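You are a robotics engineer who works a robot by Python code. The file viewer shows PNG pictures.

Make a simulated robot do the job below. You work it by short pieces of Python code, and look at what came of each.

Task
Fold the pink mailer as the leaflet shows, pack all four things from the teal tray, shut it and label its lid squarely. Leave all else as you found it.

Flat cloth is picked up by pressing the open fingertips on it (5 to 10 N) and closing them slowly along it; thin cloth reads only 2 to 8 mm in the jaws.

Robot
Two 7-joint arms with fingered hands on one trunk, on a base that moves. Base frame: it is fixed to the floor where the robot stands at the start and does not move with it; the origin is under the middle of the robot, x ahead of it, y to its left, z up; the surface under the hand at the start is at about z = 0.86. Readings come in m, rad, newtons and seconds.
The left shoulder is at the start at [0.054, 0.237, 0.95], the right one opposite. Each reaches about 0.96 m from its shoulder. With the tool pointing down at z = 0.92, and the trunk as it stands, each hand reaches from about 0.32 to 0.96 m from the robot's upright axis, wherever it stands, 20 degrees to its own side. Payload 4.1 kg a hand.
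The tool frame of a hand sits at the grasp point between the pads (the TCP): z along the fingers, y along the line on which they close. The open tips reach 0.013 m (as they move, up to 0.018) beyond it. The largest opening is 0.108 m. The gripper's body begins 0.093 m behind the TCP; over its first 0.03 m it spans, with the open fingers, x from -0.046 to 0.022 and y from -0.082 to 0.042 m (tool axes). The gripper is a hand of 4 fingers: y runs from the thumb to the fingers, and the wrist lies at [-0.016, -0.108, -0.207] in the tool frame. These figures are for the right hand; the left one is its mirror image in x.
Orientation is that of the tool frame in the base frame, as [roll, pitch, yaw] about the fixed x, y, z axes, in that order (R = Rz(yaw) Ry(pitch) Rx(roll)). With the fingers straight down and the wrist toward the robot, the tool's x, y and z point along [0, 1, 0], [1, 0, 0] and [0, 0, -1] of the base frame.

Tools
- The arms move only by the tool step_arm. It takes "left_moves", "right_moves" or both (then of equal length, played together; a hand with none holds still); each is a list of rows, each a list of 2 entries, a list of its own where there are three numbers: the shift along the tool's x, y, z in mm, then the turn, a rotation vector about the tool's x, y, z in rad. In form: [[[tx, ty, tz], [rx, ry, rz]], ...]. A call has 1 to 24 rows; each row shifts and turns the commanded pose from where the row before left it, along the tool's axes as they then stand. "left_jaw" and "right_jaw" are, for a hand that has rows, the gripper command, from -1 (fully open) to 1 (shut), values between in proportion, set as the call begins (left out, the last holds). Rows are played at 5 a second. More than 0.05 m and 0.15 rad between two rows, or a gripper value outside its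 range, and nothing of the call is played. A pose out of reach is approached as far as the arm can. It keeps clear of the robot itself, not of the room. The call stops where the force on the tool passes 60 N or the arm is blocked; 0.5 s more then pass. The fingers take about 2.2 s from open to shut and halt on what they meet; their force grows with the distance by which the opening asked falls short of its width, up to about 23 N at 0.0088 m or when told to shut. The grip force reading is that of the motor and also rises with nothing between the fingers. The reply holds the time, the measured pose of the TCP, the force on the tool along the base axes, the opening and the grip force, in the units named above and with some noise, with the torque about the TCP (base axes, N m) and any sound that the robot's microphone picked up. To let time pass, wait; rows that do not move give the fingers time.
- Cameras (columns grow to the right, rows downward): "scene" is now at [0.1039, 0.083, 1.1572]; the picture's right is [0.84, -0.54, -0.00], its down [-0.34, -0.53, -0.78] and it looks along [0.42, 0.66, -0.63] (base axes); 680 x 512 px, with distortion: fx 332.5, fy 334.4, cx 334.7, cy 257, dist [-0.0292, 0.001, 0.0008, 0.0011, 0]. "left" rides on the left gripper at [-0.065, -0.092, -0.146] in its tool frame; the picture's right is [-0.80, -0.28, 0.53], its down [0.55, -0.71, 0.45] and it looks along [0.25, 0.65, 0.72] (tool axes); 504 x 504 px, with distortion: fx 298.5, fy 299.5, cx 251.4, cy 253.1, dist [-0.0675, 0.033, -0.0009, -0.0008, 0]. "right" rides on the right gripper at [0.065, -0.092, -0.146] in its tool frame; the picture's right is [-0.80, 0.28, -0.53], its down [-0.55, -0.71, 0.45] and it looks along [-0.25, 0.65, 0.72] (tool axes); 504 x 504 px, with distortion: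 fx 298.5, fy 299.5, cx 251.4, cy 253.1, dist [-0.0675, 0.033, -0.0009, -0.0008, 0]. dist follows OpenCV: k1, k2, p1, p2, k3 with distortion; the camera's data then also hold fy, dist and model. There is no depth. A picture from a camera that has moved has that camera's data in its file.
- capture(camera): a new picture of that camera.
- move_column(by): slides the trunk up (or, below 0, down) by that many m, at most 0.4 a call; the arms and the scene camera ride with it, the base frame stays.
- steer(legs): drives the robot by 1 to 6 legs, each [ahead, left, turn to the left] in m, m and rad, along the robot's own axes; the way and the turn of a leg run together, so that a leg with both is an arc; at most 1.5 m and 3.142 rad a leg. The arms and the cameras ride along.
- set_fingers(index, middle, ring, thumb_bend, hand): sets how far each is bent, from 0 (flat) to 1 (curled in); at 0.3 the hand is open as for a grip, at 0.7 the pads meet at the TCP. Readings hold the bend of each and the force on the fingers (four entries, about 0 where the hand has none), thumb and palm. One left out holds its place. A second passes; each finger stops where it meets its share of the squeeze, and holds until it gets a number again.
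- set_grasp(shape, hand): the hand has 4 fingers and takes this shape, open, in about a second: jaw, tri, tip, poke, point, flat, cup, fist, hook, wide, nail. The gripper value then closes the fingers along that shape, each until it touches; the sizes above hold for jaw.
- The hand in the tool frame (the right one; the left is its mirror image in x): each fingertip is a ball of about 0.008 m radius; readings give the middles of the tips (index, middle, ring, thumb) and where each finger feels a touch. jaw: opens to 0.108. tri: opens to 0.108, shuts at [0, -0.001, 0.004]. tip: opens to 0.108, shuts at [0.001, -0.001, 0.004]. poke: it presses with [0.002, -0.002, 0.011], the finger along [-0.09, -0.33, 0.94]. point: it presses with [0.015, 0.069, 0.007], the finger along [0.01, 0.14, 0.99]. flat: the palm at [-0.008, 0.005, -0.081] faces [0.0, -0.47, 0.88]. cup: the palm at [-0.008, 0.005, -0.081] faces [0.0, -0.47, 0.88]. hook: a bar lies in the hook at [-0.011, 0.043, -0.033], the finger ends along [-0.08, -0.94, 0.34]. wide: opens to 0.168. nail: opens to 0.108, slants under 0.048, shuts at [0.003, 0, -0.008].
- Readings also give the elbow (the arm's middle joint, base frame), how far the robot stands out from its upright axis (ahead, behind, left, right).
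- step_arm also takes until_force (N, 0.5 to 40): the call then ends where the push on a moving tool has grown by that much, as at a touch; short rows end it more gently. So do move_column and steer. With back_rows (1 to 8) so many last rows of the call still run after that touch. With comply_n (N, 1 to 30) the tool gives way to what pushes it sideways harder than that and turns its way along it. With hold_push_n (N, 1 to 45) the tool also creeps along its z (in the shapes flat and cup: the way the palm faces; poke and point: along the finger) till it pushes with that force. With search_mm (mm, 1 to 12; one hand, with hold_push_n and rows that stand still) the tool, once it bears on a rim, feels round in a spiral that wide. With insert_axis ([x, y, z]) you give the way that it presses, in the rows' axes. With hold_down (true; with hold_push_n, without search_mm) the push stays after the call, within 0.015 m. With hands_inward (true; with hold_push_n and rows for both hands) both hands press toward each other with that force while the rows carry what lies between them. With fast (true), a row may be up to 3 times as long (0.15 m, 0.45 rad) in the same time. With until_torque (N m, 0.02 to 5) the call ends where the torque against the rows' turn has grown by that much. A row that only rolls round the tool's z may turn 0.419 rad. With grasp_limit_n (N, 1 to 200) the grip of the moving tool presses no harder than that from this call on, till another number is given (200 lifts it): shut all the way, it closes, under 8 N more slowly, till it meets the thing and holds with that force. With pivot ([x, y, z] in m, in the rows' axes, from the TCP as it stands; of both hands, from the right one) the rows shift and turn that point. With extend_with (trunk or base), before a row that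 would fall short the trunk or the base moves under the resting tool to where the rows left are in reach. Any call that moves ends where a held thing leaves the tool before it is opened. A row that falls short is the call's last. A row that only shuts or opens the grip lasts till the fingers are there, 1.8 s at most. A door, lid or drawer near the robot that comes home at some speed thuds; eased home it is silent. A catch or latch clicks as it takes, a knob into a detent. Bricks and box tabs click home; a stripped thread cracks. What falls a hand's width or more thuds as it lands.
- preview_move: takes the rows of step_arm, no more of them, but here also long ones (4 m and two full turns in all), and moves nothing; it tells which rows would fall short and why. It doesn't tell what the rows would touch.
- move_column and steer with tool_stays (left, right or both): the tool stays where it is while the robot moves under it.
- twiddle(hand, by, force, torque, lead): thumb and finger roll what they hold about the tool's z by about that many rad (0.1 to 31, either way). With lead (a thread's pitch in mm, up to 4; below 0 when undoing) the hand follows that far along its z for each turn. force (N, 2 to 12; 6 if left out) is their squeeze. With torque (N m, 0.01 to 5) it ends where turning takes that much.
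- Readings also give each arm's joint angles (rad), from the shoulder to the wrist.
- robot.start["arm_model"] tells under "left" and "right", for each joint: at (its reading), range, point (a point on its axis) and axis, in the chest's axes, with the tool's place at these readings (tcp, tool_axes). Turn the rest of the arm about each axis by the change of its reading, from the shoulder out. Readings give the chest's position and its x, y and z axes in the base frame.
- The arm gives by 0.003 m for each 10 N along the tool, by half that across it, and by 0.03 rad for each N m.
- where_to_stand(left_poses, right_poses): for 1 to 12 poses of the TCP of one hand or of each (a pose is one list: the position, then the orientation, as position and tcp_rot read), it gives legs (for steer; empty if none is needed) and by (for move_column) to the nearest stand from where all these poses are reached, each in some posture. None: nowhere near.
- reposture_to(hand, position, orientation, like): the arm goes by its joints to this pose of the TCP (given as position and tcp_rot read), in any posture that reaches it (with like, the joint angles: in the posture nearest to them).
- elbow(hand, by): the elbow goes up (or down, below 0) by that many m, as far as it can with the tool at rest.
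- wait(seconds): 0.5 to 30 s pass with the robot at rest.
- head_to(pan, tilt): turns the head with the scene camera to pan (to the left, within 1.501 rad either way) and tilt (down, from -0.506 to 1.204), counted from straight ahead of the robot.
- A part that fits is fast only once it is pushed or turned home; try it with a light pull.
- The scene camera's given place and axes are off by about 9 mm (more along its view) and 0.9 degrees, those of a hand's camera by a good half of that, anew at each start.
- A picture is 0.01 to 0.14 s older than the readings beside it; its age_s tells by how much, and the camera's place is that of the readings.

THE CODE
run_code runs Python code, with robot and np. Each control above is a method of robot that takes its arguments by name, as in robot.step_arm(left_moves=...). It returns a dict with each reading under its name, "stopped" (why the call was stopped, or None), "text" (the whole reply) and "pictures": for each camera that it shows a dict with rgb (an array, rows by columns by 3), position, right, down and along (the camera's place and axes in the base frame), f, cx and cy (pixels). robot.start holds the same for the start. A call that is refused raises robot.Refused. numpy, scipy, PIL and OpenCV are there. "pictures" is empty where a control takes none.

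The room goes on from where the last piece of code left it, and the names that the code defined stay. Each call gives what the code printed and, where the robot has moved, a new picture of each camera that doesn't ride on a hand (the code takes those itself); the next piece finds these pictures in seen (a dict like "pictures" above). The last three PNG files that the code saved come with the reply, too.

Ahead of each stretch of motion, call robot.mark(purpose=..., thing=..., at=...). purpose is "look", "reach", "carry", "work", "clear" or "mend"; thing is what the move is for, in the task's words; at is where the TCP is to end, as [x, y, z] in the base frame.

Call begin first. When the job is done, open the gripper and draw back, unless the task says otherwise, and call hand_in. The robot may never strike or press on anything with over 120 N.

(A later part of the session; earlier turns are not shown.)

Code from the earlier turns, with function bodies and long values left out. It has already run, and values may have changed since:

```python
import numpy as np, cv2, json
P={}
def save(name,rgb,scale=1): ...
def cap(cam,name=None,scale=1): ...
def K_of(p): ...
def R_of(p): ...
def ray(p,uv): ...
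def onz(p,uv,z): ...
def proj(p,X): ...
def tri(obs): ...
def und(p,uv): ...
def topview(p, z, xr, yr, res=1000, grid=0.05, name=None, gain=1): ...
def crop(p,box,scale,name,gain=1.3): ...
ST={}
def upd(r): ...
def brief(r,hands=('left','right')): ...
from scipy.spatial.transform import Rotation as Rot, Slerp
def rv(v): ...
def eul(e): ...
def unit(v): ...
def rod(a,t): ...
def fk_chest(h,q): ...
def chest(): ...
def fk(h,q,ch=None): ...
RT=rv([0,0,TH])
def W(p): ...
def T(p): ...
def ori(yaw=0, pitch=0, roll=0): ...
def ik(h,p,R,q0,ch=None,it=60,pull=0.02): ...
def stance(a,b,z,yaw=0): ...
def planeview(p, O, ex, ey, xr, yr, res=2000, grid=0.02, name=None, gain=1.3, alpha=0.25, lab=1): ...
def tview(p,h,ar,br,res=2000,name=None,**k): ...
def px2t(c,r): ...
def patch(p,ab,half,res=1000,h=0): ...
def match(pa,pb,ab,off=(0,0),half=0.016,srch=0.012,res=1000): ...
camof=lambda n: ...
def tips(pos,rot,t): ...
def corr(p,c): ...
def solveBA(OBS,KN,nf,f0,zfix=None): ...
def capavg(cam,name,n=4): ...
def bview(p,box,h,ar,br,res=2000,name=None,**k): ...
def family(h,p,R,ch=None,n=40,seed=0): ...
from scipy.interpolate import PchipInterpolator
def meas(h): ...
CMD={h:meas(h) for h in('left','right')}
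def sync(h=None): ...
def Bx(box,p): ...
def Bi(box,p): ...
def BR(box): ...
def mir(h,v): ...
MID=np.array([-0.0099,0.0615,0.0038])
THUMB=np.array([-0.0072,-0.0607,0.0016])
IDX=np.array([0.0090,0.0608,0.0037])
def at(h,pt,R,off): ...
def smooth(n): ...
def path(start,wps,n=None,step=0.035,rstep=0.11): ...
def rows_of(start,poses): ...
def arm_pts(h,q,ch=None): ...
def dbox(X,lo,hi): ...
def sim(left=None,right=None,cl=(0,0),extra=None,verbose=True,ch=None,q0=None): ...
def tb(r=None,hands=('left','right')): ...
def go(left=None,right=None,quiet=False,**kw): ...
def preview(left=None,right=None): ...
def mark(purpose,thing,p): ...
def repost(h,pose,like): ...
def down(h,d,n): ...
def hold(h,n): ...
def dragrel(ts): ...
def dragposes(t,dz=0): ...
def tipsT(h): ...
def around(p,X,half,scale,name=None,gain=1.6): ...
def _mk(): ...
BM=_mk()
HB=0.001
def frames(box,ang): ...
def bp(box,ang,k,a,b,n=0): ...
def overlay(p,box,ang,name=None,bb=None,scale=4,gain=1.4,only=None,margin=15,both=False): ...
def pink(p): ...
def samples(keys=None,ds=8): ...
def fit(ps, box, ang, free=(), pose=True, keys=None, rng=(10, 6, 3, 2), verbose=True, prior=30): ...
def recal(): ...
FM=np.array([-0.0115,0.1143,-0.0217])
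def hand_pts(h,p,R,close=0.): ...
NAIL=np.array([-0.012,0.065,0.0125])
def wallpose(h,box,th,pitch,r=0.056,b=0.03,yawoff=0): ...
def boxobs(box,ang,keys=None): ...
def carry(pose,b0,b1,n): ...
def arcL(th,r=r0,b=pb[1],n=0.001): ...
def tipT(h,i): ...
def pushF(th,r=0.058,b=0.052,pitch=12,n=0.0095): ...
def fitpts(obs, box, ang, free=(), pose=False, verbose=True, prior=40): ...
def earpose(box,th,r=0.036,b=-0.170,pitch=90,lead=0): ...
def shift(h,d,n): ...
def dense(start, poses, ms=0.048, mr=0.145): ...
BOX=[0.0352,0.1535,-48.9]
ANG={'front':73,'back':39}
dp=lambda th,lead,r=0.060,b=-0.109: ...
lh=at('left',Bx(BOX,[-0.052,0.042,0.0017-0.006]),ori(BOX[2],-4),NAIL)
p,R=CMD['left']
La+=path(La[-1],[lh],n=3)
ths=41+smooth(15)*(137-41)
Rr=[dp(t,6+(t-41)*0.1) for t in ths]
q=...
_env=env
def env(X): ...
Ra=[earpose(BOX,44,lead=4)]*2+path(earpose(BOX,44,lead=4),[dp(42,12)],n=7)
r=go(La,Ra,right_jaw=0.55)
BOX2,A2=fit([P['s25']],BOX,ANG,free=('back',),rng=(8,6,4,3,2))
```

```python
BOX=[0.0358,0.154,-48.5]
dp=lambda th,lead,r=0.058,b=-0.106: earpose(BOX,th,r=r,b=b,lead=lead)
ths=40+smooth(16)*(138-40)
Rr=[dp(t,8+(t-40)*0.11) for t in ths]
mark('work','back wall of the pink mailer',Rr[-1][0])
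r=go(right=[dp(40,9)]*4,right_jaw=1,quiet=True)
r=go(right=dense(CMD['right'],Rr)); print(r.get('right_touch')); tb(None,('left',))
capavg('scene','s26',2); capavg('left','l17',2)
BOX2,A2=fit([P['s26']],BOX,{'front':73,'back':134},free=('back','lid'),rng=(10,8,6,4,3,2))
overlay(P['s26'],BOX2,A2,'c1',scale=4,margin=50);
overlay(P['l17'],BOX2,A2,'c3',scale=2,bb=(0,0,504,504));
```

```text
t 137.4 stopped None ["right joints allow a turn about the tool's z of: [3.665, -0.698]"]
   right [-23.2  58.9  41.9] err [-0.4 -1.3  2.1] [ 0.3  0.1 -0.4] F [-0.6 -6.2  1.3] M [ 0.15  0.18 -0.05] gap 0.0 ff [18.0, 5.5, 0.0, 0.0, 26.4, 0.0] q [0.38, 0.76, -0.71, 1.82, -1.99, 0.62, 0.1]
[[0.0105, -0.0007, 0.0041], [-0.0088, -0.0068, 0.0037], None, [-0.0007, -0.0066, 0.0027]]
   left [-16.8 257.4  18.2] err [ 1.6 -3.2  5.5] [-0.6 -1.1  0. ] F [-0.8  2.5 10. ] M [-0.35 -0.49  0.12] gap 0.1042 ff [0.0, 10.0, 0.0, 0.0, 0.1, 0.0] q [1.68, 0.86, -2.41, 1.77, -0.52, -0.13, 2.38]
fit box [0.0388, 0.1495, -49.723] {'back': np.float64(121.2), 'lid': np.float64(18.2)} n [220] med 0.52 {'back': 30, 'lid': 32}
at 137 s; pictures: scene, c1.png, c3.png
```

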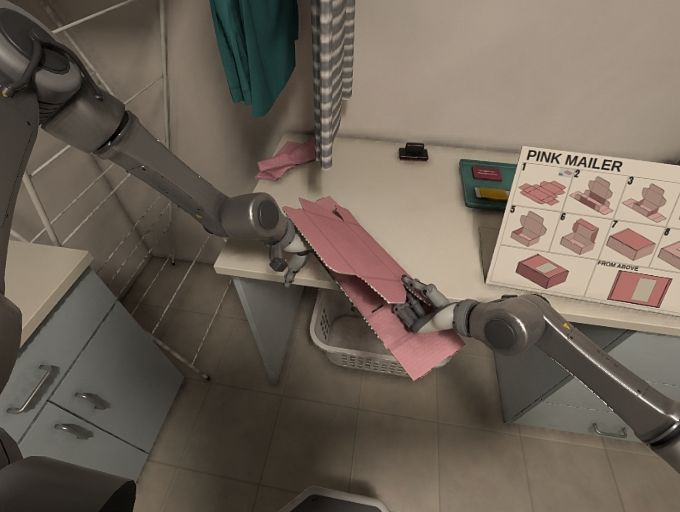

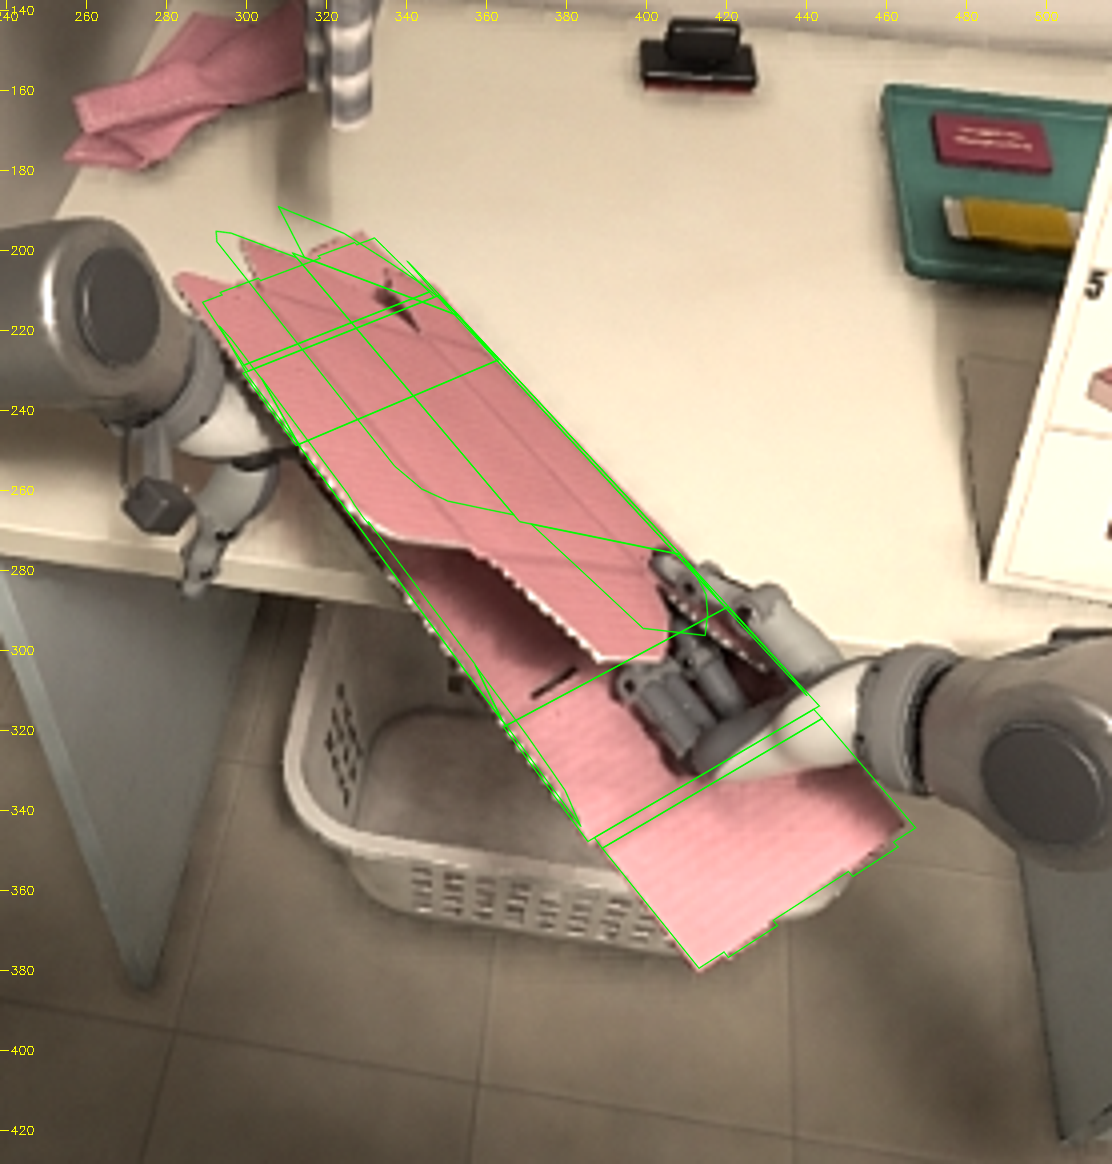

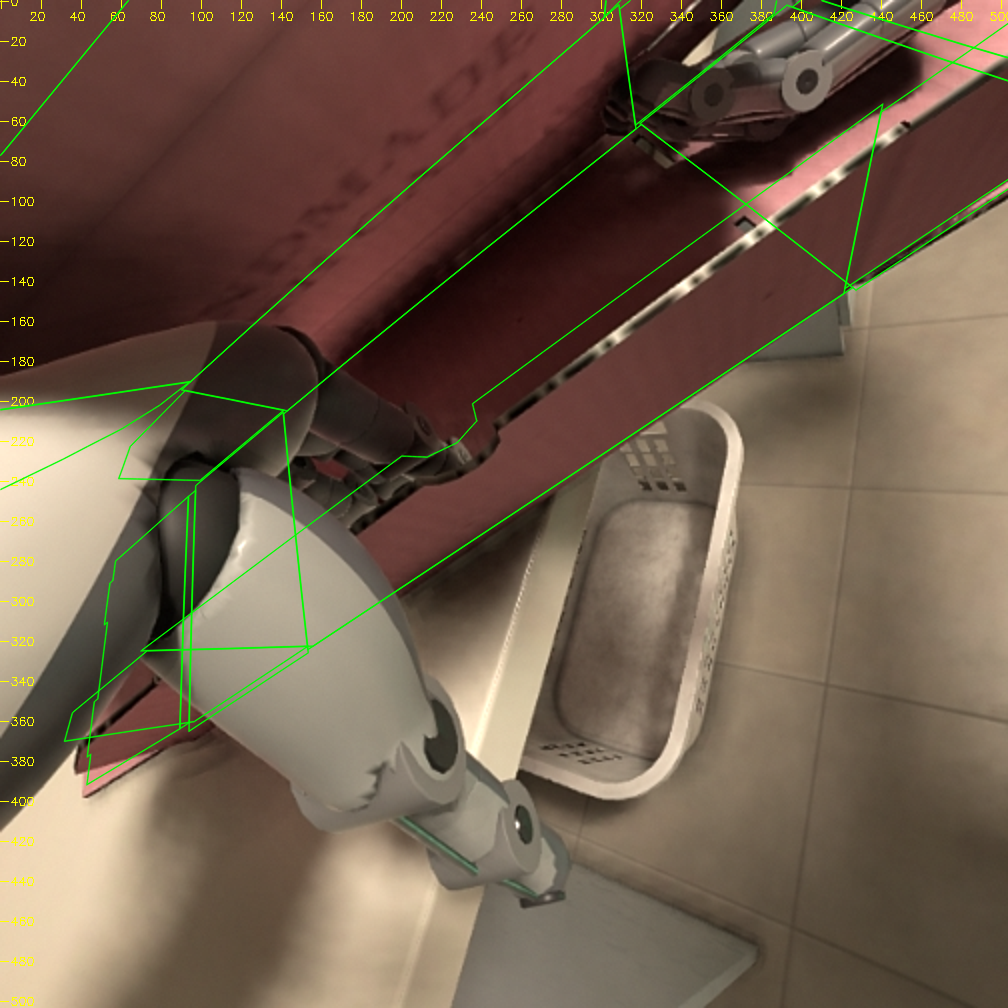

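```python
ths=138-smooth(12)*(138-68)
r=go(right=dense(CMD['right'],[dp(t,18.8*(t-68)/70+2) for t in ths]))
lh=at('left',Bx(BOX,[0.010,0.025,0.0017-0.009]),ori(BOX[2],-4),NAIL)
p,R=CMD['left']
La=path(CMD['left'],[(p+[0,0,0.012],R)],n=2); La+=path(La[-1],[(lh[0]+[0,0,0.015],lh[1])],n=5); La+=path(La[-1],[lh],n=3)
mark('work','base of the pink mailer (hold)',lh[0])
r=go(left=La); tb(None,('right',))
capavg('scene','s27',3); capavg('left','l18',2)
BOX2,A2=fit([P['s27']],BOX,{'front':85,'back':66},free=('back','front'),rng=(10,8,6,4,3,2))
overlay(P['s27'],BOX2,A2,'c1',scale=4,margin=50);
overlay(P['l18'],BOX2,A2,'c3',scale=2,bb=(0,0,504,504));
```

```text
t 140.7 stopped None ["right joints allow a turn about the tool's z of: [2.269, -2.443]"]
   right [18.5  9.4 55.5] err [-1.6 -2.3  0.7] [ 0.  -0.1 -0.2] F [-1.2 -1.9  2.4] M [0.05 0.05 0.02] gap 0.0 ff [14.4, 8.3, 1.7, 0.0, 24.5, 0.1] q [0.28, 0.48, -0.47, 1.26, -0.64, 1.1, -0.1]
t 143.2 stopped None ["left joints allow a turn about the tool's z of: [6.283, -0.175]"]
   left [ 12.3 200.7  16.8] err [ 2.5 -2.4  7.1] [-0.3 -0.7  0.2] F [-2.9  1.7 13.6] M [-0.23 -0.37  0.04] gap 0.1031 ff [0.1, 8.2, 0.0, 0.1, 5.6, 0.0] q [1.72, 0.7, -2.42, 1.68, -0.4, -0.12, 2.4]
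   right [19.5 10.2 54.8] err [-0.7 -1.5  0. ] [ 0.  -0.1 -0.2] F [-0.2 -0.1 -1.5] M [-0.   -0.03  0.03] gap 0.0 ff [9.3, 8.4, 1.7, 0.0, 20.1, 0.0] q [0.28, 0.47, -0.47, 1.25, -0.64, 1.1, -0.11]
fit box [0.0394, 0.1552, -49.5488] {'back': np.float64(64.6), 'front': np.float64(85.9)} n [178] med 0.47 {'back': 2, 'front': 19}
at 143 s; pictures: scene, c1.png, c3.png
```

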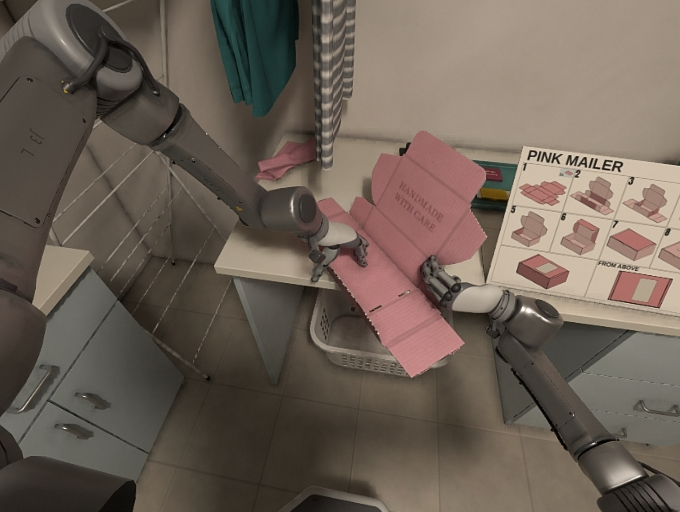

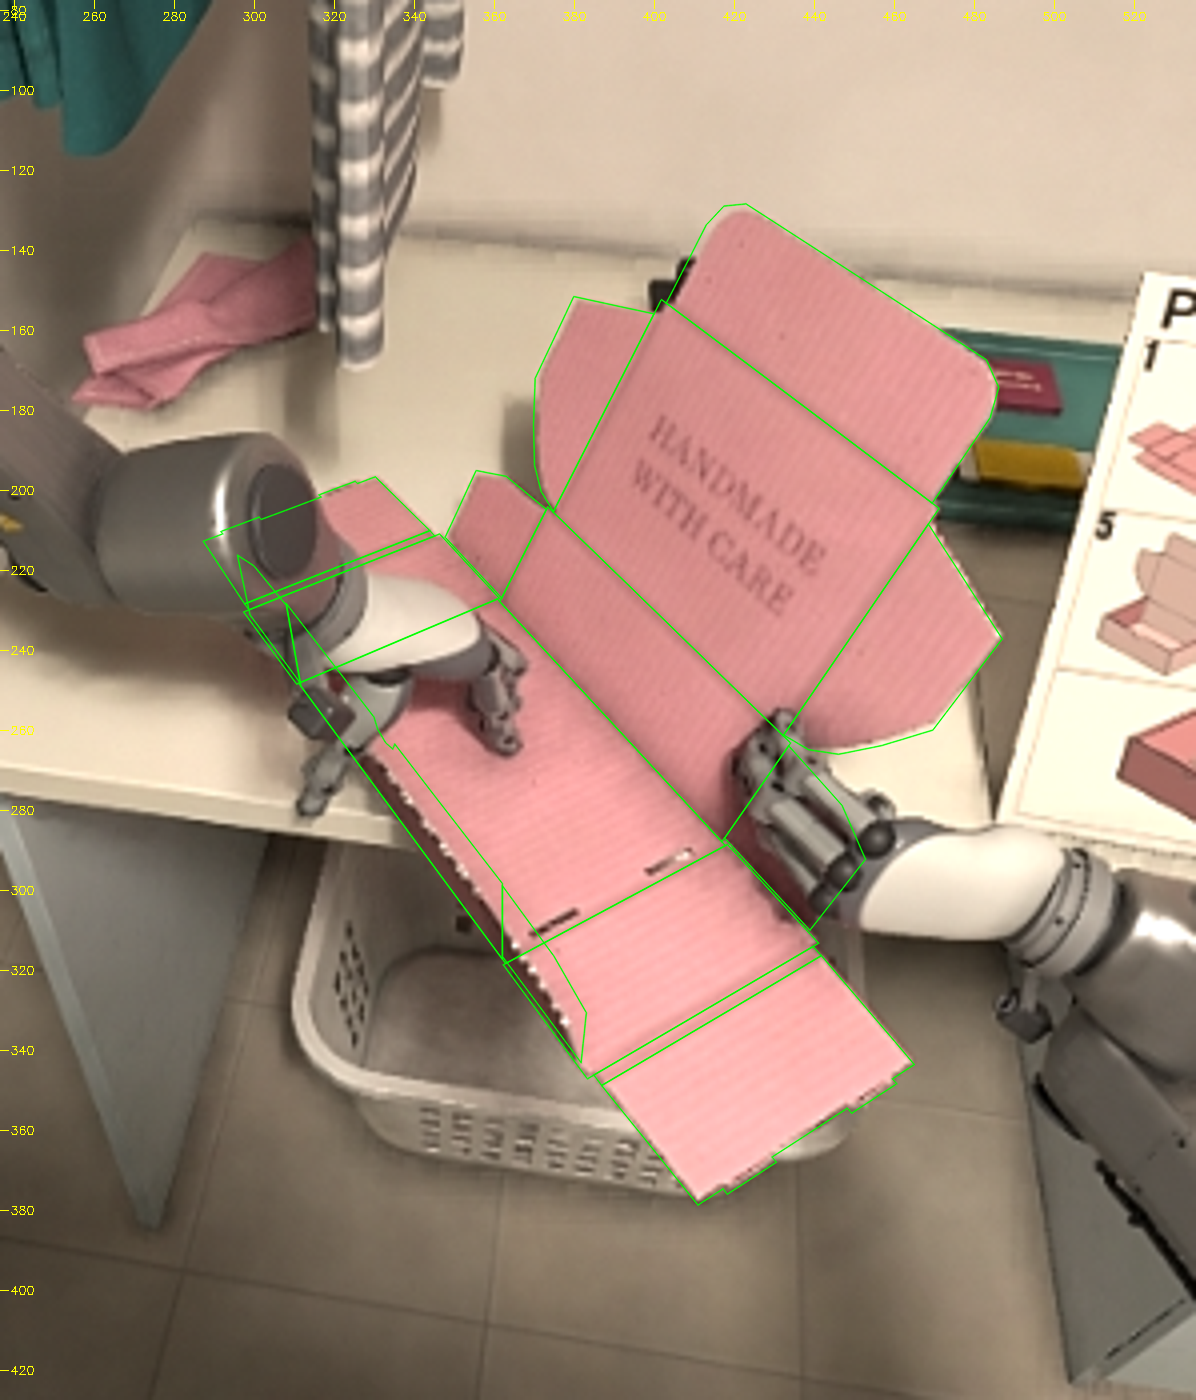

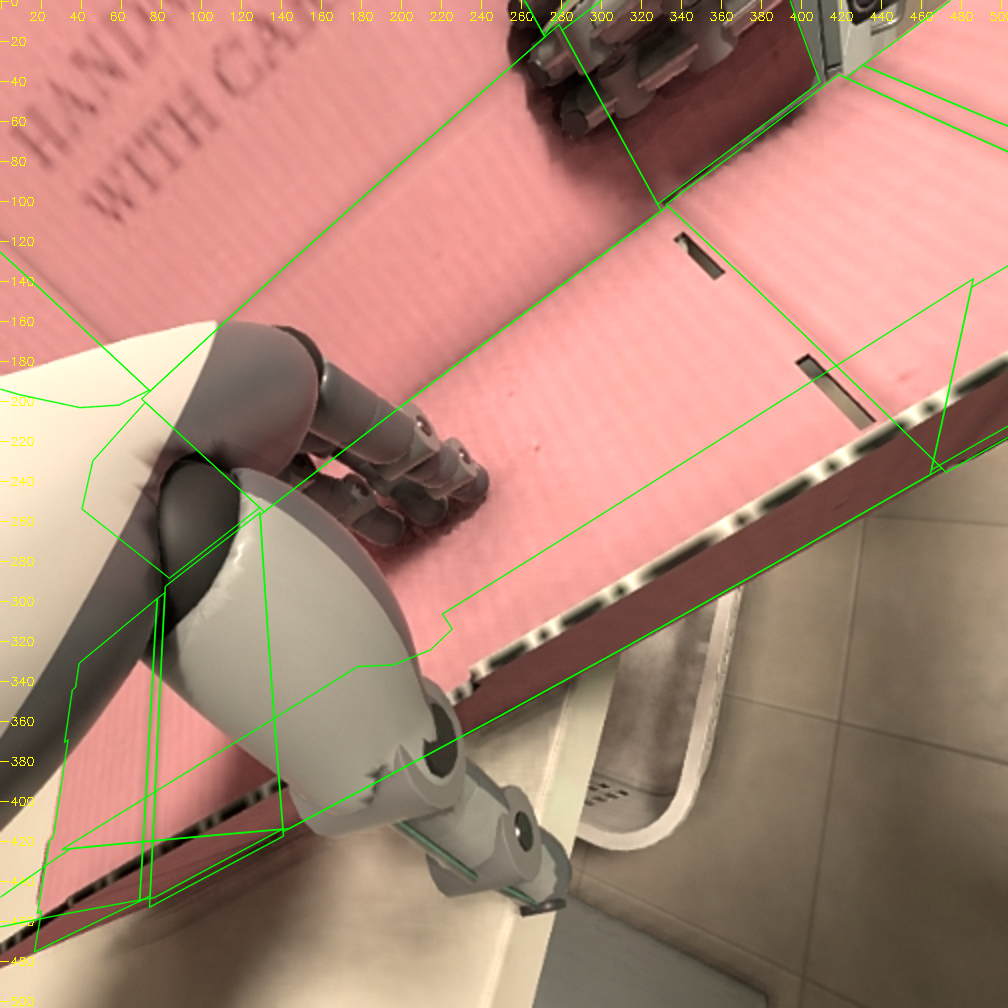

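```python
print(ST.get('left_touch'))
BOX,_=fit([P['s27'],P['l18']],BOX,{'front':76,'back':65},keys=['inR','outR','inL','ebL','outL'],rng=(6,4,3,2))
ANG={'front':76,'back':65}
def jawtips(v):  # thumb, index, middle tip (right hand) for gripper value v
    g=0.108*(1-v)/2; y=g/2+0.0075
    return np.array([-0.001-0.006*g/0.108,-y-0.0015,0.003]),np.array([0.009,y,0.004]),np.array([-0.01,y,0.004])
def side(box,yaw=90,tilt=0,roll=75,h='right'):
    # fingers along the heading, 'tilt' below level; rolled so that y points to the hand's left (right hand) or right (left hand)
    s=-1 if h=='right' else 1
    return BR(box)@ori(yaw,90-tilt)@rv([0,0,s*np.radians(roll)])
print(np.round(BR(BOX).T@side(BOX),2),np.round(BR(BOX).T@CMD['right'][1],2))
TH_,IX_,MD_=jawtips(0.2)
def earB(phi,wall=72,r=0.04,s=0.052,tilt=15,yaw=90):
    return at('right',bp(BOX,{'back':wall,'ebR':phi},'ebR',74.5+r*1000,-(113.5+s*1000),-9.5),side(BOX,yaw,tilt,78),TH_)
phis=smooth(14)*138
Ra=path(CMD['right'],[earB(-3,66,tilt=4)],n=6)
Rb_=[earB(f,66+min(8,f/4),tilt=4+min(22,f/4),yaw=90-f*0.1) for f in phis]
q=sim([CMD['left']],Ra,cl=(0,0.6),extra=boxobs(BOX,ANG,['dustR','lid','back','ebR','outR','inR']))
q=sim([CMD['left']],Rb_,cl=(0,0.6),q0=q,extra=lambda X,i:boxobs(BOX,{'front':76,'back':74,'ebR':phis[i]},['dustR','lid','back','ebR','outR','inR','efR','base'])(X))
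```

```text
[None, [0.0097, 0.0639, 0.0114], None, [0.0031, -0.0397, -0.0508]]
fit box [0.0398, 0.1559, -49.3325] {} n [59, 21] med 0.46 {}
[[-0.26 -0.97  0.  ]
 [-0.    0.    1.  ]
 [-0.97  0.26 -0.  ]] [[-0.34 -0.94 -0.01]
 [-0.   -0.01  1.  ]
 [-0.94  0.34  0.  ]]
  n 6 joint margin {'left': (np.float64(0.16), 0), 'right': (np.float64(0.88), 0)} {'left': [1.68, 0.71, -2.4, 1.68, -0.29, -0.12, 2.27], 'right': [0.14, 0.58, -0.48, 1.46, -0.74, 1.0, -0.11]}
   l:table -7@0 middle | r:table 26@4 thumb | r:dustR 19@0 thumb | r:lid 19@0 thumb | r:back 14@1 thumb | r:ebR 1@5 thumb | r:outR 22@5 index | r:inR 19@5 palm
  n 14 joint margin {'left': (np.float64(0.17), 0), 'right': (np.float64(0.73), 7)} {'left': [1.66, 0.73, -2.37, 1.73, -0.06, -0.16, 2.02], 'right': [0.48, 0.73, -0.92, 1.7, -1.15, 0.26, 0.8]}
   l:table -7@0 middle | l:base -8@0 middle | r:table 33@0 thumb | r:back 33@13 thumb | r:ebR -1@3 thumb | r:outR 26@0 index | r:inR 25@13 cam | r:base 40@13 thumb | hands 37@13 palm/ring
at 143 s; pictures: none, as the robot has not moved
```

```python
print(BOX, ANG)
for k,v in BM.items(): print(k,v)
print(NAIL,MID,THUMB,IDX,FM,TH_,HB)
tb()
p=capavg('scene','s_now'); save('a.png',cv2.resize(p['rgb'],None,fx=2,fy=2,interpolation=cv2.INTER_CUBIC)); overlay(p,BOX,ANG,'b.png',scale=3)
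```

```text
[np.float64(0.03976189239290411), np.float64(0.15589552188122227), np.float64(-49.332455499281856)] {'front': 76, 'back': 65}
base (None, None, None, [(-74.5, -116.5), (-74.5, 116.5), (74.5, 116.5), (74.5, -116.5)])
front ('base', (-74.5, 0), (0, 1), [(-74.5, -113.5), (-148.5, -113.5), (-148.5, -11), (-141, -8), (-138, 0), (-141, 8), (-148.5, 11), (-148.5, 113.5), (-74.5, 113.5)])
back ('base', (74.5, 0), (0, -1), [(74.5, -113.5), (148.5, -113.5), (148.5, 113.5), (74.5, 113.5)])
lid ('back', (148.5, 0), (0, -1), [(148.5, -107.5), (293, -107.5), (293, 107.5), (148.5, 107.5)])
tuck ('lid', (293, 0), (0, -1), [(293, -103), (340, -103), (353, -98), (360, -85), (360, 85), (353, 98), (340, 103), (293, 103)])
efL ('front', (0, 113.5), (1, 0), [(-77.5, 113.5), (-77.5, 184), (-131, 184), (-143.5, 157), (-146.5, 113.5)])
ebL ('back', (0, 113.5), (1, 0), [(77.5, 113.5), (77.5, 184), (131, 184), (143.5, 157), (146.5, 113.5)])
outL ('base', (0, 116.5), (1, 0), [(-76, 116.5), (-76, 191.5), (76, 191.5), (76, 116.5)])
topL ('outL', (0, 191.5), (1, 0), [(-72, 191.5), (-72, 198), (72, 198), (72, 191.5)])
inL ('topL', (0, 198), (1, 0), [(-72, 198), (-69, 269), (-54, 269), (-54, 272), (-24, 272), (-24, 269), (24, 269), (24, 272), (54, 272), (54, 269), (69, 269), (72, 198)])
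dustL ('lid', (0, 107.5), (1, 0), [(149, 107.5), (153, 124), (163, 139), (183, 155), (207, 171), (263, 171), (284, 107.5)])
efR ('front', (0, -113.5), (-1, 0), [(-77.5, -113.5), (-77.5, -184), (-131, -184), (-143.5, -157), (-146.5, -113.5)])
ebR ('back', (0, -113.5), (-1, 0), [(77.5, -113.5), (77.5, -184), (131, -184), (143.5, -157), (146.5, -113.5)])
outR ('base', (0, -116.5), (-1, 0), [(-76, -116.5), (-76, -191.5), (76, -191.5), (76, -116.5)])
topR ('outR', (0, -191.5), (-1, 0), [(-72, -191.5), (-72, -198), (72, -198), (72, -191.5)])
inR ('topR', (0, -198), (-1, 0), [(-72, -198), (-69, -269), (-54, -269), (-54, -272), (-24, -272), (-24, -269), (24, -269), (24, -272), (54, -272), (54, -269), (69, -269), (72, -198)])
dustR ('lid', (0, -107.5), (-1, 0), [(149, -107.5), (153, -124), (163, -139), (183, -155), (207, -171), (263, -171), (284, -107.5)])
[-0.012   0.065   0.0125] [-0.0099  0.0615  0.0038] [-0.0072 -0.0607  0.0016] [0.009  0.0608 0.0037] [-0.0115  0.1143 -0.0217] [-0.0034 -0.0306  0.003 ] 0.001
   left [ 12.3 200.7  16.8] err [ 2.5 -2.4  7.1] [-0.3 -0.7  0.2] F [-2.9  1.7 13.6] M [-0.23 -0.37  0.04] gap 0.1031 ff [0.1, 8.2, 0.0, 0.1, 5.6, 0.0] q [1.72, 0.7, -2.42, 1.68, -0.4, -0.12, 2.4]
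   right [19.5 10.2 54.8] err [-0.7 -1.5  0. ] [ 0.  -0.1 -0.2] F [-0.2 -0.1 -1.5] M [-0.   -0.03  0.03] gap 0.0 ff [9.3, 8.4, 1.7, 0.0, 20.1, 0.0] q [0.28, 0.47, -0.47, 1.25, -0.64, 1.1, -0.11]
at 143 s; pictures: a.png.png, b.png.png
```

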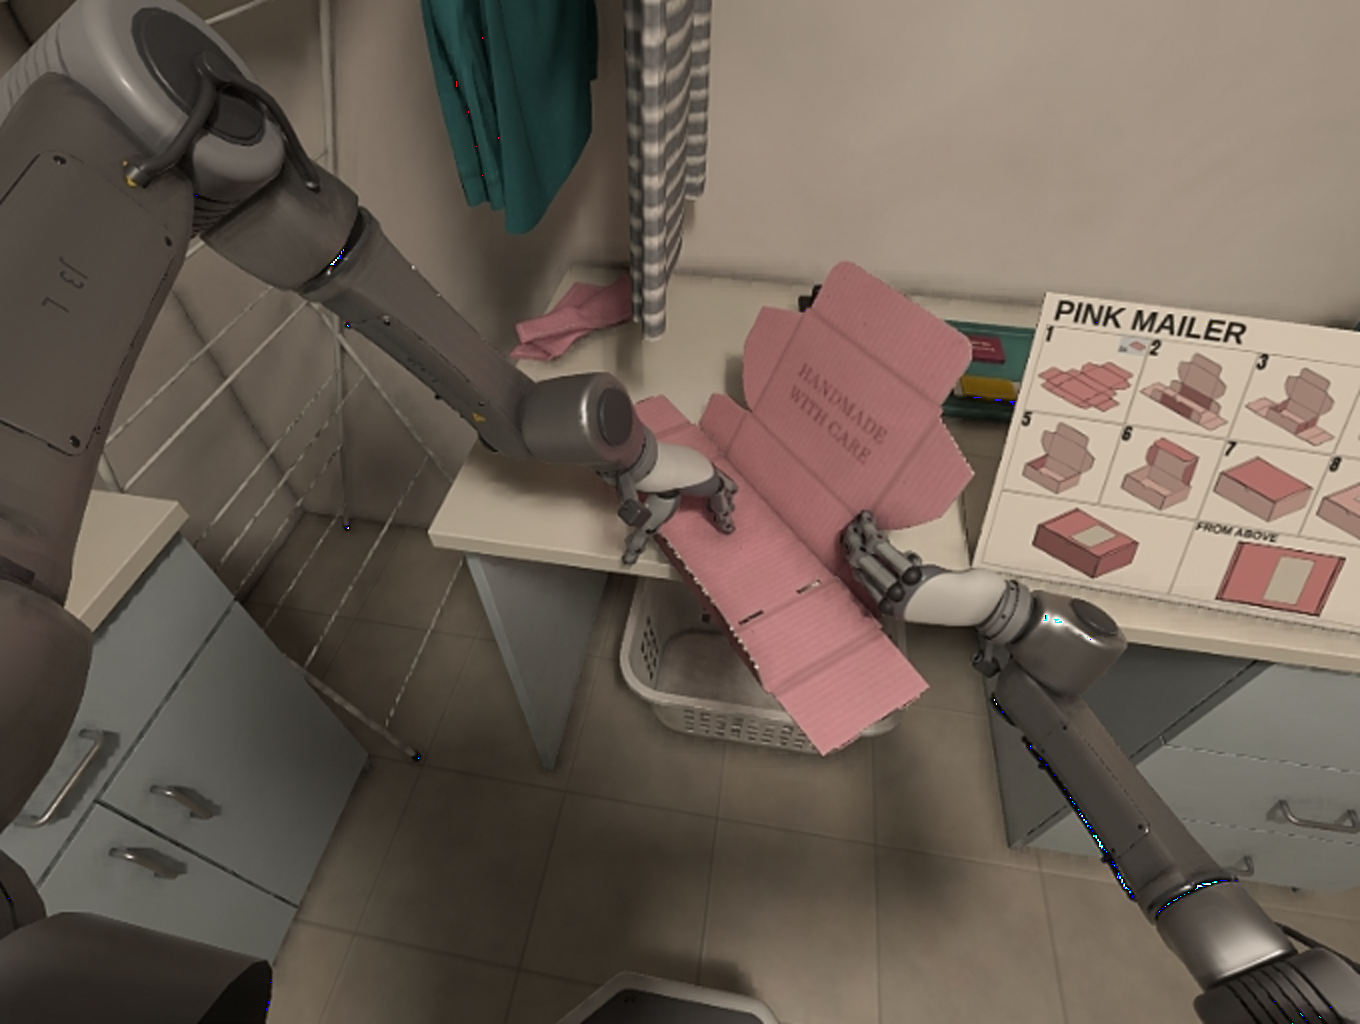

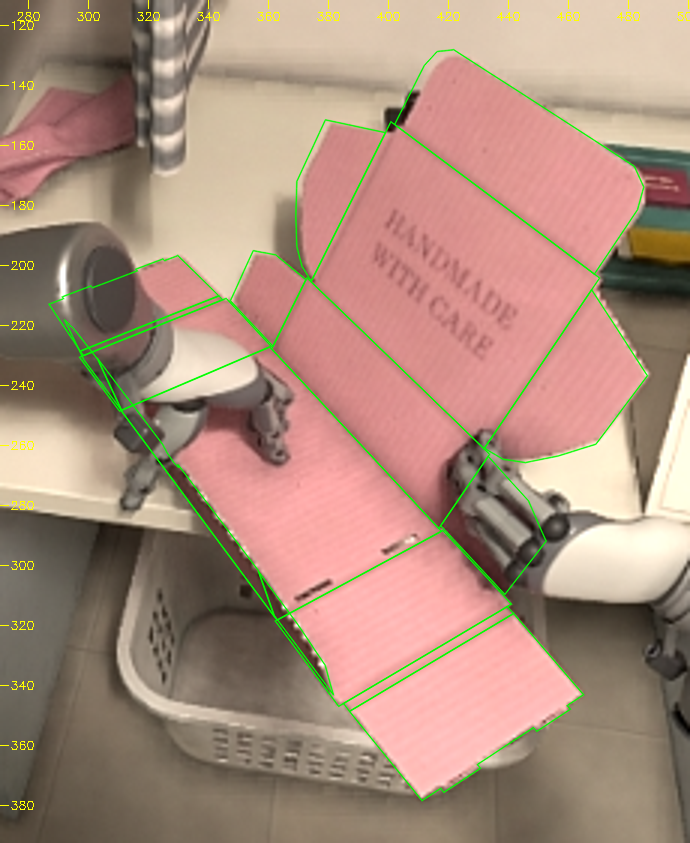

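```python
def desc(h,pose,box=None):
    box=box or BOX
    p,R=pose; Rl=BR(box).T@R
    return 'p %s z %s y %s'%(np.round(Bi(box,p)*1000,1),np.round(Rl[:,2],2),np.round(Rl[:,1],2))
print(desc('right',CMD['right']))
for x in Ra+Rb_:
    th=x[0]+x[1]@TH_; ix=x[0]+x[1]@jawtips(0.2)[1]
    print(desc('right',x),'thumb',np.round(Bi(BOX,th)*1000,1),'idx',np.round(Bi(BOX,ix)*1000,1))
print(ST['right_fingertips'] if 'right_fingertips' in ST else [k for k in ST if k.startswith('right')])
```

```text
p [  96.6 -108.8   54.8] z [-0.01  1.    0.  ] y [-0.94 -0.01  0.34]
p [  93.6 -115.9   52.5] z [-0.01  1.   -0.01] y [-0.95 -0.01  0.33] thumb [ 123.6 -112.6   45.7] idx [  63.1 -112.3   53.4]
p [  89.1 -126.3   49.2] z [-0.01  1.   -0.02] y [-0.95 -0.    0.3 ] thumb [ 119.3 -123.1   43.1] idx [  58.6 -122.6   49.3]
p [  83.9 -138.3   45.3] z [-0.01  1.   -0.04] y [-0.96  0.    0.28] thumb [ 114.3 -135.2   40. ] idx [  53.5 -134.6   44.5]
p [  78.8 -150.3   41.4] z [-0.01  1.   -0.05] y [-0.97  0.01  0.25] thumb [ 109.3 -147.3   37. ] idx [  48.3 -146.5   39.7]
p [  74.3 -160.6   38.1] z [-0.    1.   -0.06] y [-0.97  0.01  0.22] thumb [ 104.9 -157.8   34.4] idx [  43.9 -156.8   35.6]
p [  71.3 -167.7   35.8] z [ 0.    1.   -0.07] y [-0.98  0.01  0.21] thumb [ 101.9 -164.9   32.6] idx [  40.9 -163.9   32.8]
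p [  62.9 -168.6   39.7] z [ 0.01  1.   -0.1 ] y [-0.98  0.03  0.21] thumb [  93.6 -166.2   36.4] idx [  32.6 -164.5   36.6]
p [  55.  -168.1   42.9] z [ 0.02  0.99 -0.13] y [-0.98  0.05  0.21] thumb [  85.7 -166.3   39.5] idx [  24.8 -163.8   39.7]
p [  45.4 -166.3   46.1] z [ 0.04  0.98 -0.17] y [-0.98  0.07  0.2 ] thumb [  76.1 -165.1   42.6] idx [  15.2 -161.6   42.7]
p [  34.9 -162.6   48.8] z [ 0.06  0.98 -0.21] y [-0.97  0.1   0.2 ] thumb [  65.6 -162.1   45.2] idx [   4.8 -157.6   45.2]
p [  26.1 -156.8   51.4] z [ 0.08  0.96 -0.26] y [-0.97  0.13  0.2 ] thumb [  56.8 -157.1   47.7] idx [  -3.9 -151.3   47.7]
p [  18.1 -148.8   53.8] z [ 0.09  0.95 -0.31] y [-0.97  0.16  0.2 ] thumb [  48.7 -150.    50. ] idx [ -11.8 -142.9   50. ]
p [  11.5 -139.    55.8] z [ 0.11  0.93 -0.36] y [-0.96  0.19  0.19] thumb [  42.1 -141.    51.9] idx [ -18.3 -132.7   51.8]
p [   7.  -127.9   57.2] z [ 0.13  0.9  -0.41] y [-0.96  0.22  0.19] thumb [  37.5 -130.8   53.2] idx [ -22.7 -121.1   53.1]
p [   4.6 -116.4   58. ] z [ 0.15  0.89 -0.44] y [-0.95  0.25  0.19] thumb [  35.1 -120.    53.9] idx [ -24.9 -109.2   53.7]
p [   4.5 -105.4   58. ] z [ 0.16  0.88 -0.44] y [-0.95  0.27  0.19] thumb [  34.9 -109.6   54. ] idx [-24.9 -97.5  53.8]
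p [  6.1 -95.3  57.6] z [ 0.18  0.88 -0.44] y [-0.94  0.28  0.19] thumb [  36.4 -100.1   53.5] idx [-23.2 -86.9  53.4]
p [  8.9 -86.8  56.8] z [ 0.19  0.88 -0.44] y [-0.94  0.3   0.19] thumb [ 39.1 -92.   52.8] idx [-20.2 -77.9  52.6]
p [ 12.2 -80.   55.9] z [ 0.21  0.88 -0.44] y [-0.93  0.31  0.19] thumb [ 42.3 -85.7  51.8] idx [-16.8 -70.8  51.7]
p [ 15.2 -75.2  55. ] z [ 0.21  0.87 -0.44] y [-0.93  0.32  0.19] thumb [ 45.3 -81.2  51. ] idx [-13.7 -65.7  50.8]
[[0.0099, 0.0019, 0.0041], [-0.0102, -0.0006, 0.004], [-0.0272, -0.0015, 0.0004], [-0.0007, -0.012, 0.0027]]
at 143 s; pictures: none, as the robot has not moved
```

```python
mark('work','rear right ear of the pink mailer',Rb_[-1][0])
r=go(right=Ra,right_jaw=0.2)
Rb2=dense(CMD['right'],Rb_)
r=go(right=Rb2)
tb(r,('left',))
p=capavg('scene','s_e1'); overlay(p,BOX,dict(ANG,back=72,ebR=138),'a',scale=4,bb=(330,200,500,380),both=True)
p=capavg('right','r_e1'); overlay(p,BOX,dict(ANG,back=72,ebR=138),'b',scale=2,bb=(0,0,504,504),both=True)
p=capavg('left','l_e1'); overlay(p,BOX,dict(ANG,back=72,ebR=138),'c',scale=2,bb=(0,0,504,504),both=True)
```

```text
t 145.6 stopped None ["right joints allow a turn about the tool's z of: [2.443, -2.269]"]
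   right [-41.8  -6.7  34.1] err [-0.8  0.8 -1.7] [ 0.2 -0.1  0. ] F [-0.2 -0.5  0.8] M [-0.01 -0.03  0.  ] gap 0.0434 ff [0.1, 0.0, 0.0, 0.0, 0.3, 0.0] q [0.14, 0.58, -0.47, 1.46, -0.74, 1.01, -0.11]
t 148.8 stopped None ["right joints allow a turn about the tool's z of: [1.396, -4.189]"]
   right [-7.3 94.5 54.6] err [ 0.1 -0.9 -0.4] [ 0.2 -0.1 -0.2] F [-0.7 -0.1 -0.1] M [-0.05  0.    0.01] gap 0.0434 ff [0.1, 0.0, 0.1, 0.0, 0.6, 0.0] q [0.46, 0.72, -0.88, 1.7, -1.18, 0.28, 0.81]
t 148.8 stopped None ["right joints allow a turn about the tool's z of: [1.396, -4.189]"]
   left [ 11.8 200.4  16.6] err [ 2.  -2.6  6.9] [-0.8 -1.2 -0.2] F [-3.6  0.8 12.5] M [-0.43 -0.53 -0.1 ] gap 0.1014 ff [0.1, 11.2, 0.0, 0.0, 1.6, 0.1] q [1.7, 0.7, -2.41, 1.68, -0.4, -0.12, 2.4]
at 151 s; pictures: scene, a.png
```

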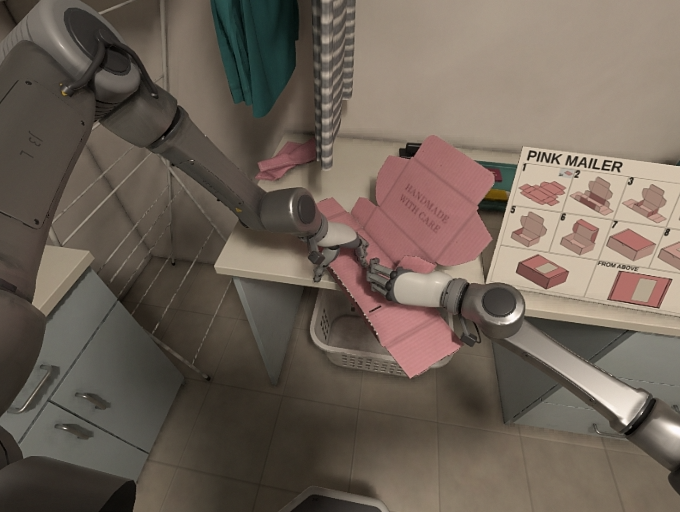

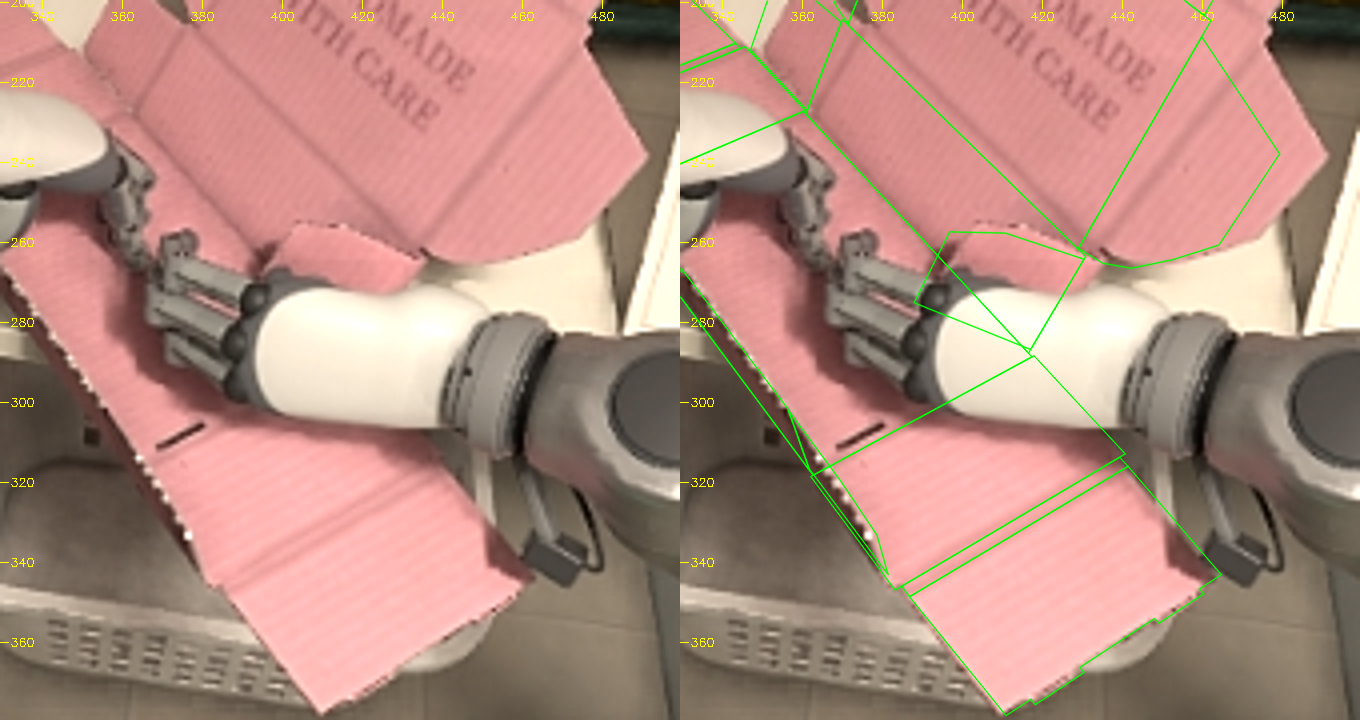

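```python
A_=dict(ANG,back=62,ebR=138)
overlay(P['r_e1'],BOX,A_,'b',scale=2,bb=(0,0,504,504))
overlay(P['l_e1'],BOX,A_,'c',scale=2,bb=(0,0,504,504))
print(np.round([Bi(BOX,t) for t in tipsT('right')],4)); print(np.round([Bi(BOX,t) for t in tipsT('left')],4))
print({k:v for k,v in ST.items() if 'touch' in k})
```

```text
[[-0.013  -0.0654  0.0508]
 [-0.0066 -0.059   0.0675]
 [-0.0033 -0.0564  0.0842]
 [ 0.0451 -0.0822  0.0494]]
[[ 0.0074 -0.001   0.0105]
 [ 0.0091  0.0181  0.0102]
 [ 0.0093  0.0367  0.0124]
 [-0.1096  0.0145  0.0182]]
{'left_touch': [None, [0.0094, 0.0637, 0.0122], None, [0.0037, -0.0408, -0.0509]], 'right_touch': [None, None, None, [0.0023, -0.0327, 0.0133]]}
at 151 s; pictures: b.png, c.png
```

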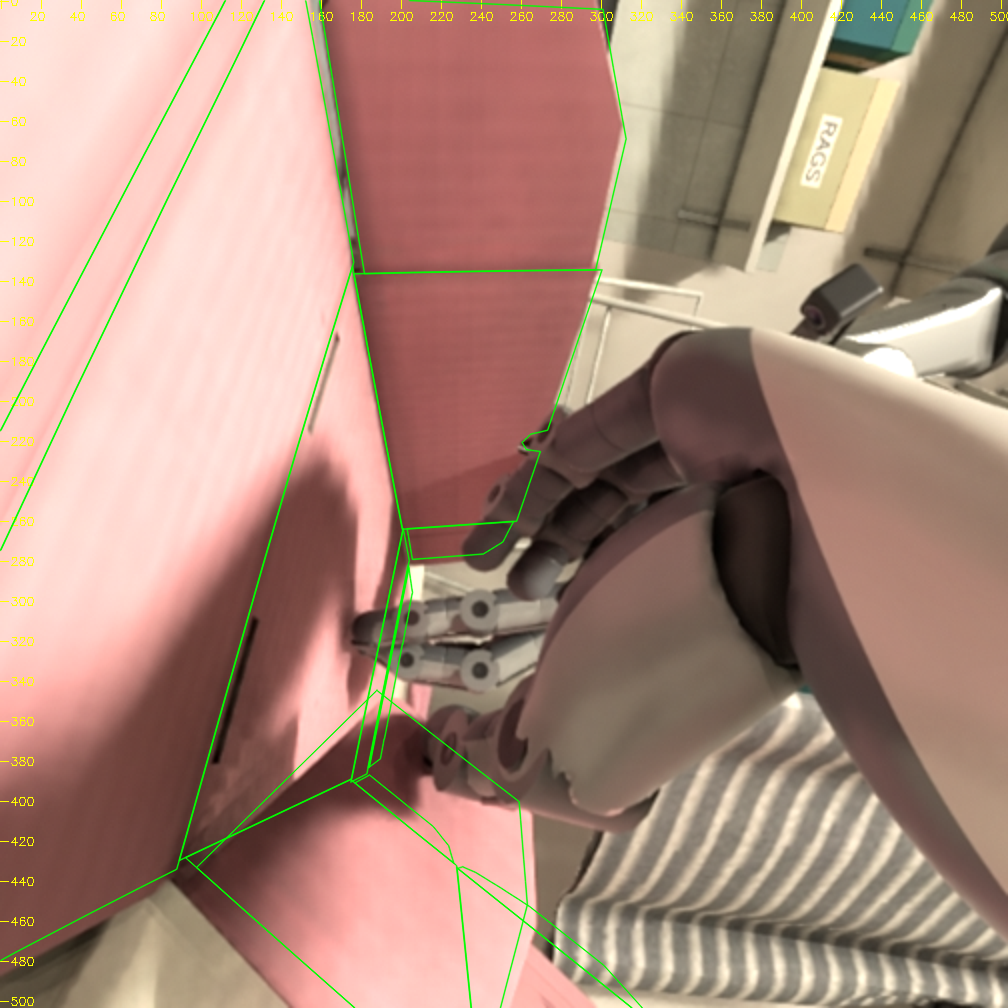

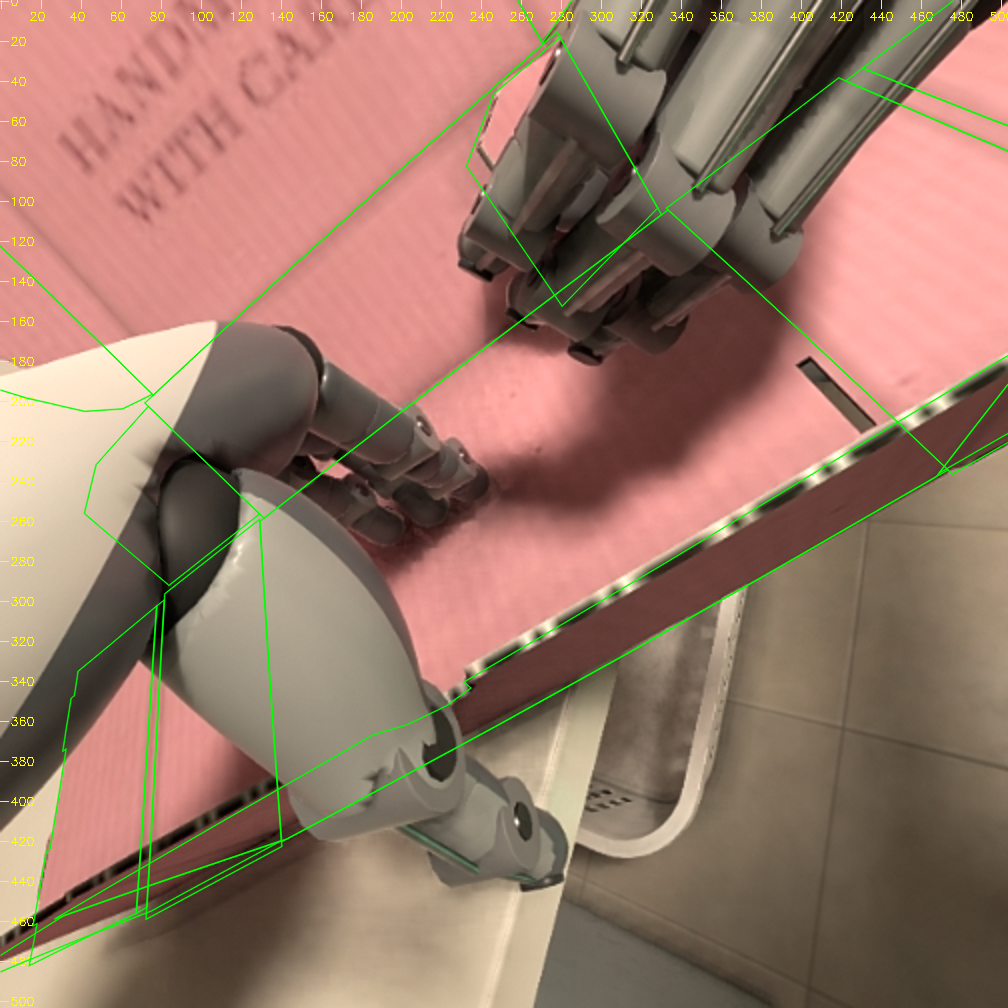

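```python
ANG.update(back=64,ebR=70)
def earF(phi,wall=77,r=0.045,s=0.050,tilt=15,yaw=100,roll=78,v=0.2,n=-9.5):
    return at('right',bp(BOX,{'front':wall,'efR':phi},'efR',-(74.5+r*1000),-(113.5+s*1000),n),side(BOX,yaw,tilt,roll),jawtips(v)[2])
for yaw,tilt,v in [(90,15,0.2),(100,15,0.2),(110,15,0.2),(100,25,0.2),(110,25,0.2),(110,25,0.0),(120,25,0.2),(110,35,0.2)]:
    ph=np.linspace(0,138,12)
    pp=[earF(x,yaw=yaw,tilt=tilt,v=v) for x in ph]
    obs=[boxobs(BOX,dict(ANG,efR=x),['base','front','back','efR','ebR','outR','inR','lid','dustR']) for x in ph]
    print(yaw,tilt,v)
    q=ik('right',W(pp[0][0]),RT@pp[0][1],np.array(ST['right_joint angles']),None,it=100,pull=0.01)[0]
    sim(right=pp,cl=(0,(1+v)/2),extra=lambda X,i:obs[i](X),q0={'right':q})
```

```text
90 15 0.2
  n 12 joint margin {'right': (np.float64(0.72), 0)} {'right': [0.28, 0.54, -0.69, 1.57, -0.97, 0.67, 0.25]}
   r:table 29@11 thumb | r:base 25@11 thumb | r:front 18@11 middle | r:efR -8@1 ring | r:ebR -9@9 thumb | r:outR 14@0 thumb | r:inR -17@10 cam
100 15 0.2
  n 12 joint margin {'right': (np.float64(0.82), 0)} {'right': [0.38, 0.54, -0.71, 1.45, -0.89, 0.88, 0.19]}
   r:table 27@11 thumb | r:base 25@11 thumb | r:front 23@11 index | r:efR -8@1 ring | r:ebR -12@11 thumb | r:outR 13@0 thumb | r:inR 1@11 cam
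110 15 0.2
  n 12 joint margin {'right': (np.float64(0.91), 8)} {'right': [0.49, 0.54, -0.77, 1.3, -0.81, 1.08, 0.12]}
   r:table 10@11 wrist2 | r:base 25@11 thumb | r:front 25@11 index | r:efR -8@2 ring | r:ebR -13@11 thumb | r:outR 14@0 thumb | r:inR 6@0 cam | r:dustR 11@11 wrist
100 25 0.2
  n 12 joint margin {'right': (np.float64(0.75), 0)} {'right': [0.47, 0.63, -0.81, 1.51, -0.96, 0.81, 0.44]}
   r:table 29@11 thumb | r:base 26@11 thumb | r:front 24@11 index | r:efR -8@1 ring | r:ebR -11@10 thumb | r:outR 15@0 thumb | r:inR 16@11 cam | r:dustR 27@11 wrist
110 25 0.2
  n 12 joint margin {'right': (np.float64(0.87), 0)} {'right': [0.56, 0.61, -0.84, 1.36, -0.88, 1.02, 0.34]}
   r:table 26@11 wrist2 | r:base 26@11 thumb | r:front 27@11 index | r:efR -8@4 ring | r:ebR -13@11 thumb | r:outR 15@0 thumb | r:inR 13@0 cam | r:dustR -8@11 wrist
110 25 0.0
  n 12 joint margin {'right': (np.float64(0.88), 0)} {'right': [0.57, 0.61, -0.84, 1.35, -0.87, 1.03, 0.33]}
   r:table 24@11 wrist2 | r:base 25@11 thumb | r:front 27@11 index | r:back 38@10 thumb | r:efR -8@4 ring | r:ebR -12@11 thumb | r:outR 14@0 thumb | r:inR 13@0 cam | r:dustR -10@11 wrist
120 25 0.2
  n 12 joint margin {'right': (np.float64(0.78), 9)} {'right': [0.67, 0.58, -0.92, 1.2, -0.8, 1.22, 0.24]}
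   r:table 11@11 cam | r:leaflet 24@11 wrist2 | r:base 26@11 thumb | r:front 28@11 index | r:back 28@11 flange | r:efR -7@4 ring | r:ebR -13@9 thumb | r:outR 15@0 thumb | r:inR 6@0 cam | r:lid 23@11 wrist | r:dustR -36@11 wrist
110 35 0.2
  n 12 joint margin {'right': (np.float64(0.82), 0)} {'right': [0.67, 0.67, -0.94, 1.4, -0.93, 0.98, 0.55]}
   r:table 30@11 thumb | r:base 28@11 thumb | r:front 28@11 index | r:efR -8@3 ring | r:ebR -13@9 thumb | r:outR 17@0 thumb | r:inR 29@1 index | r:dustR -12@11 wrist
at 151 s; pictures: none, as the robot has not moved
```

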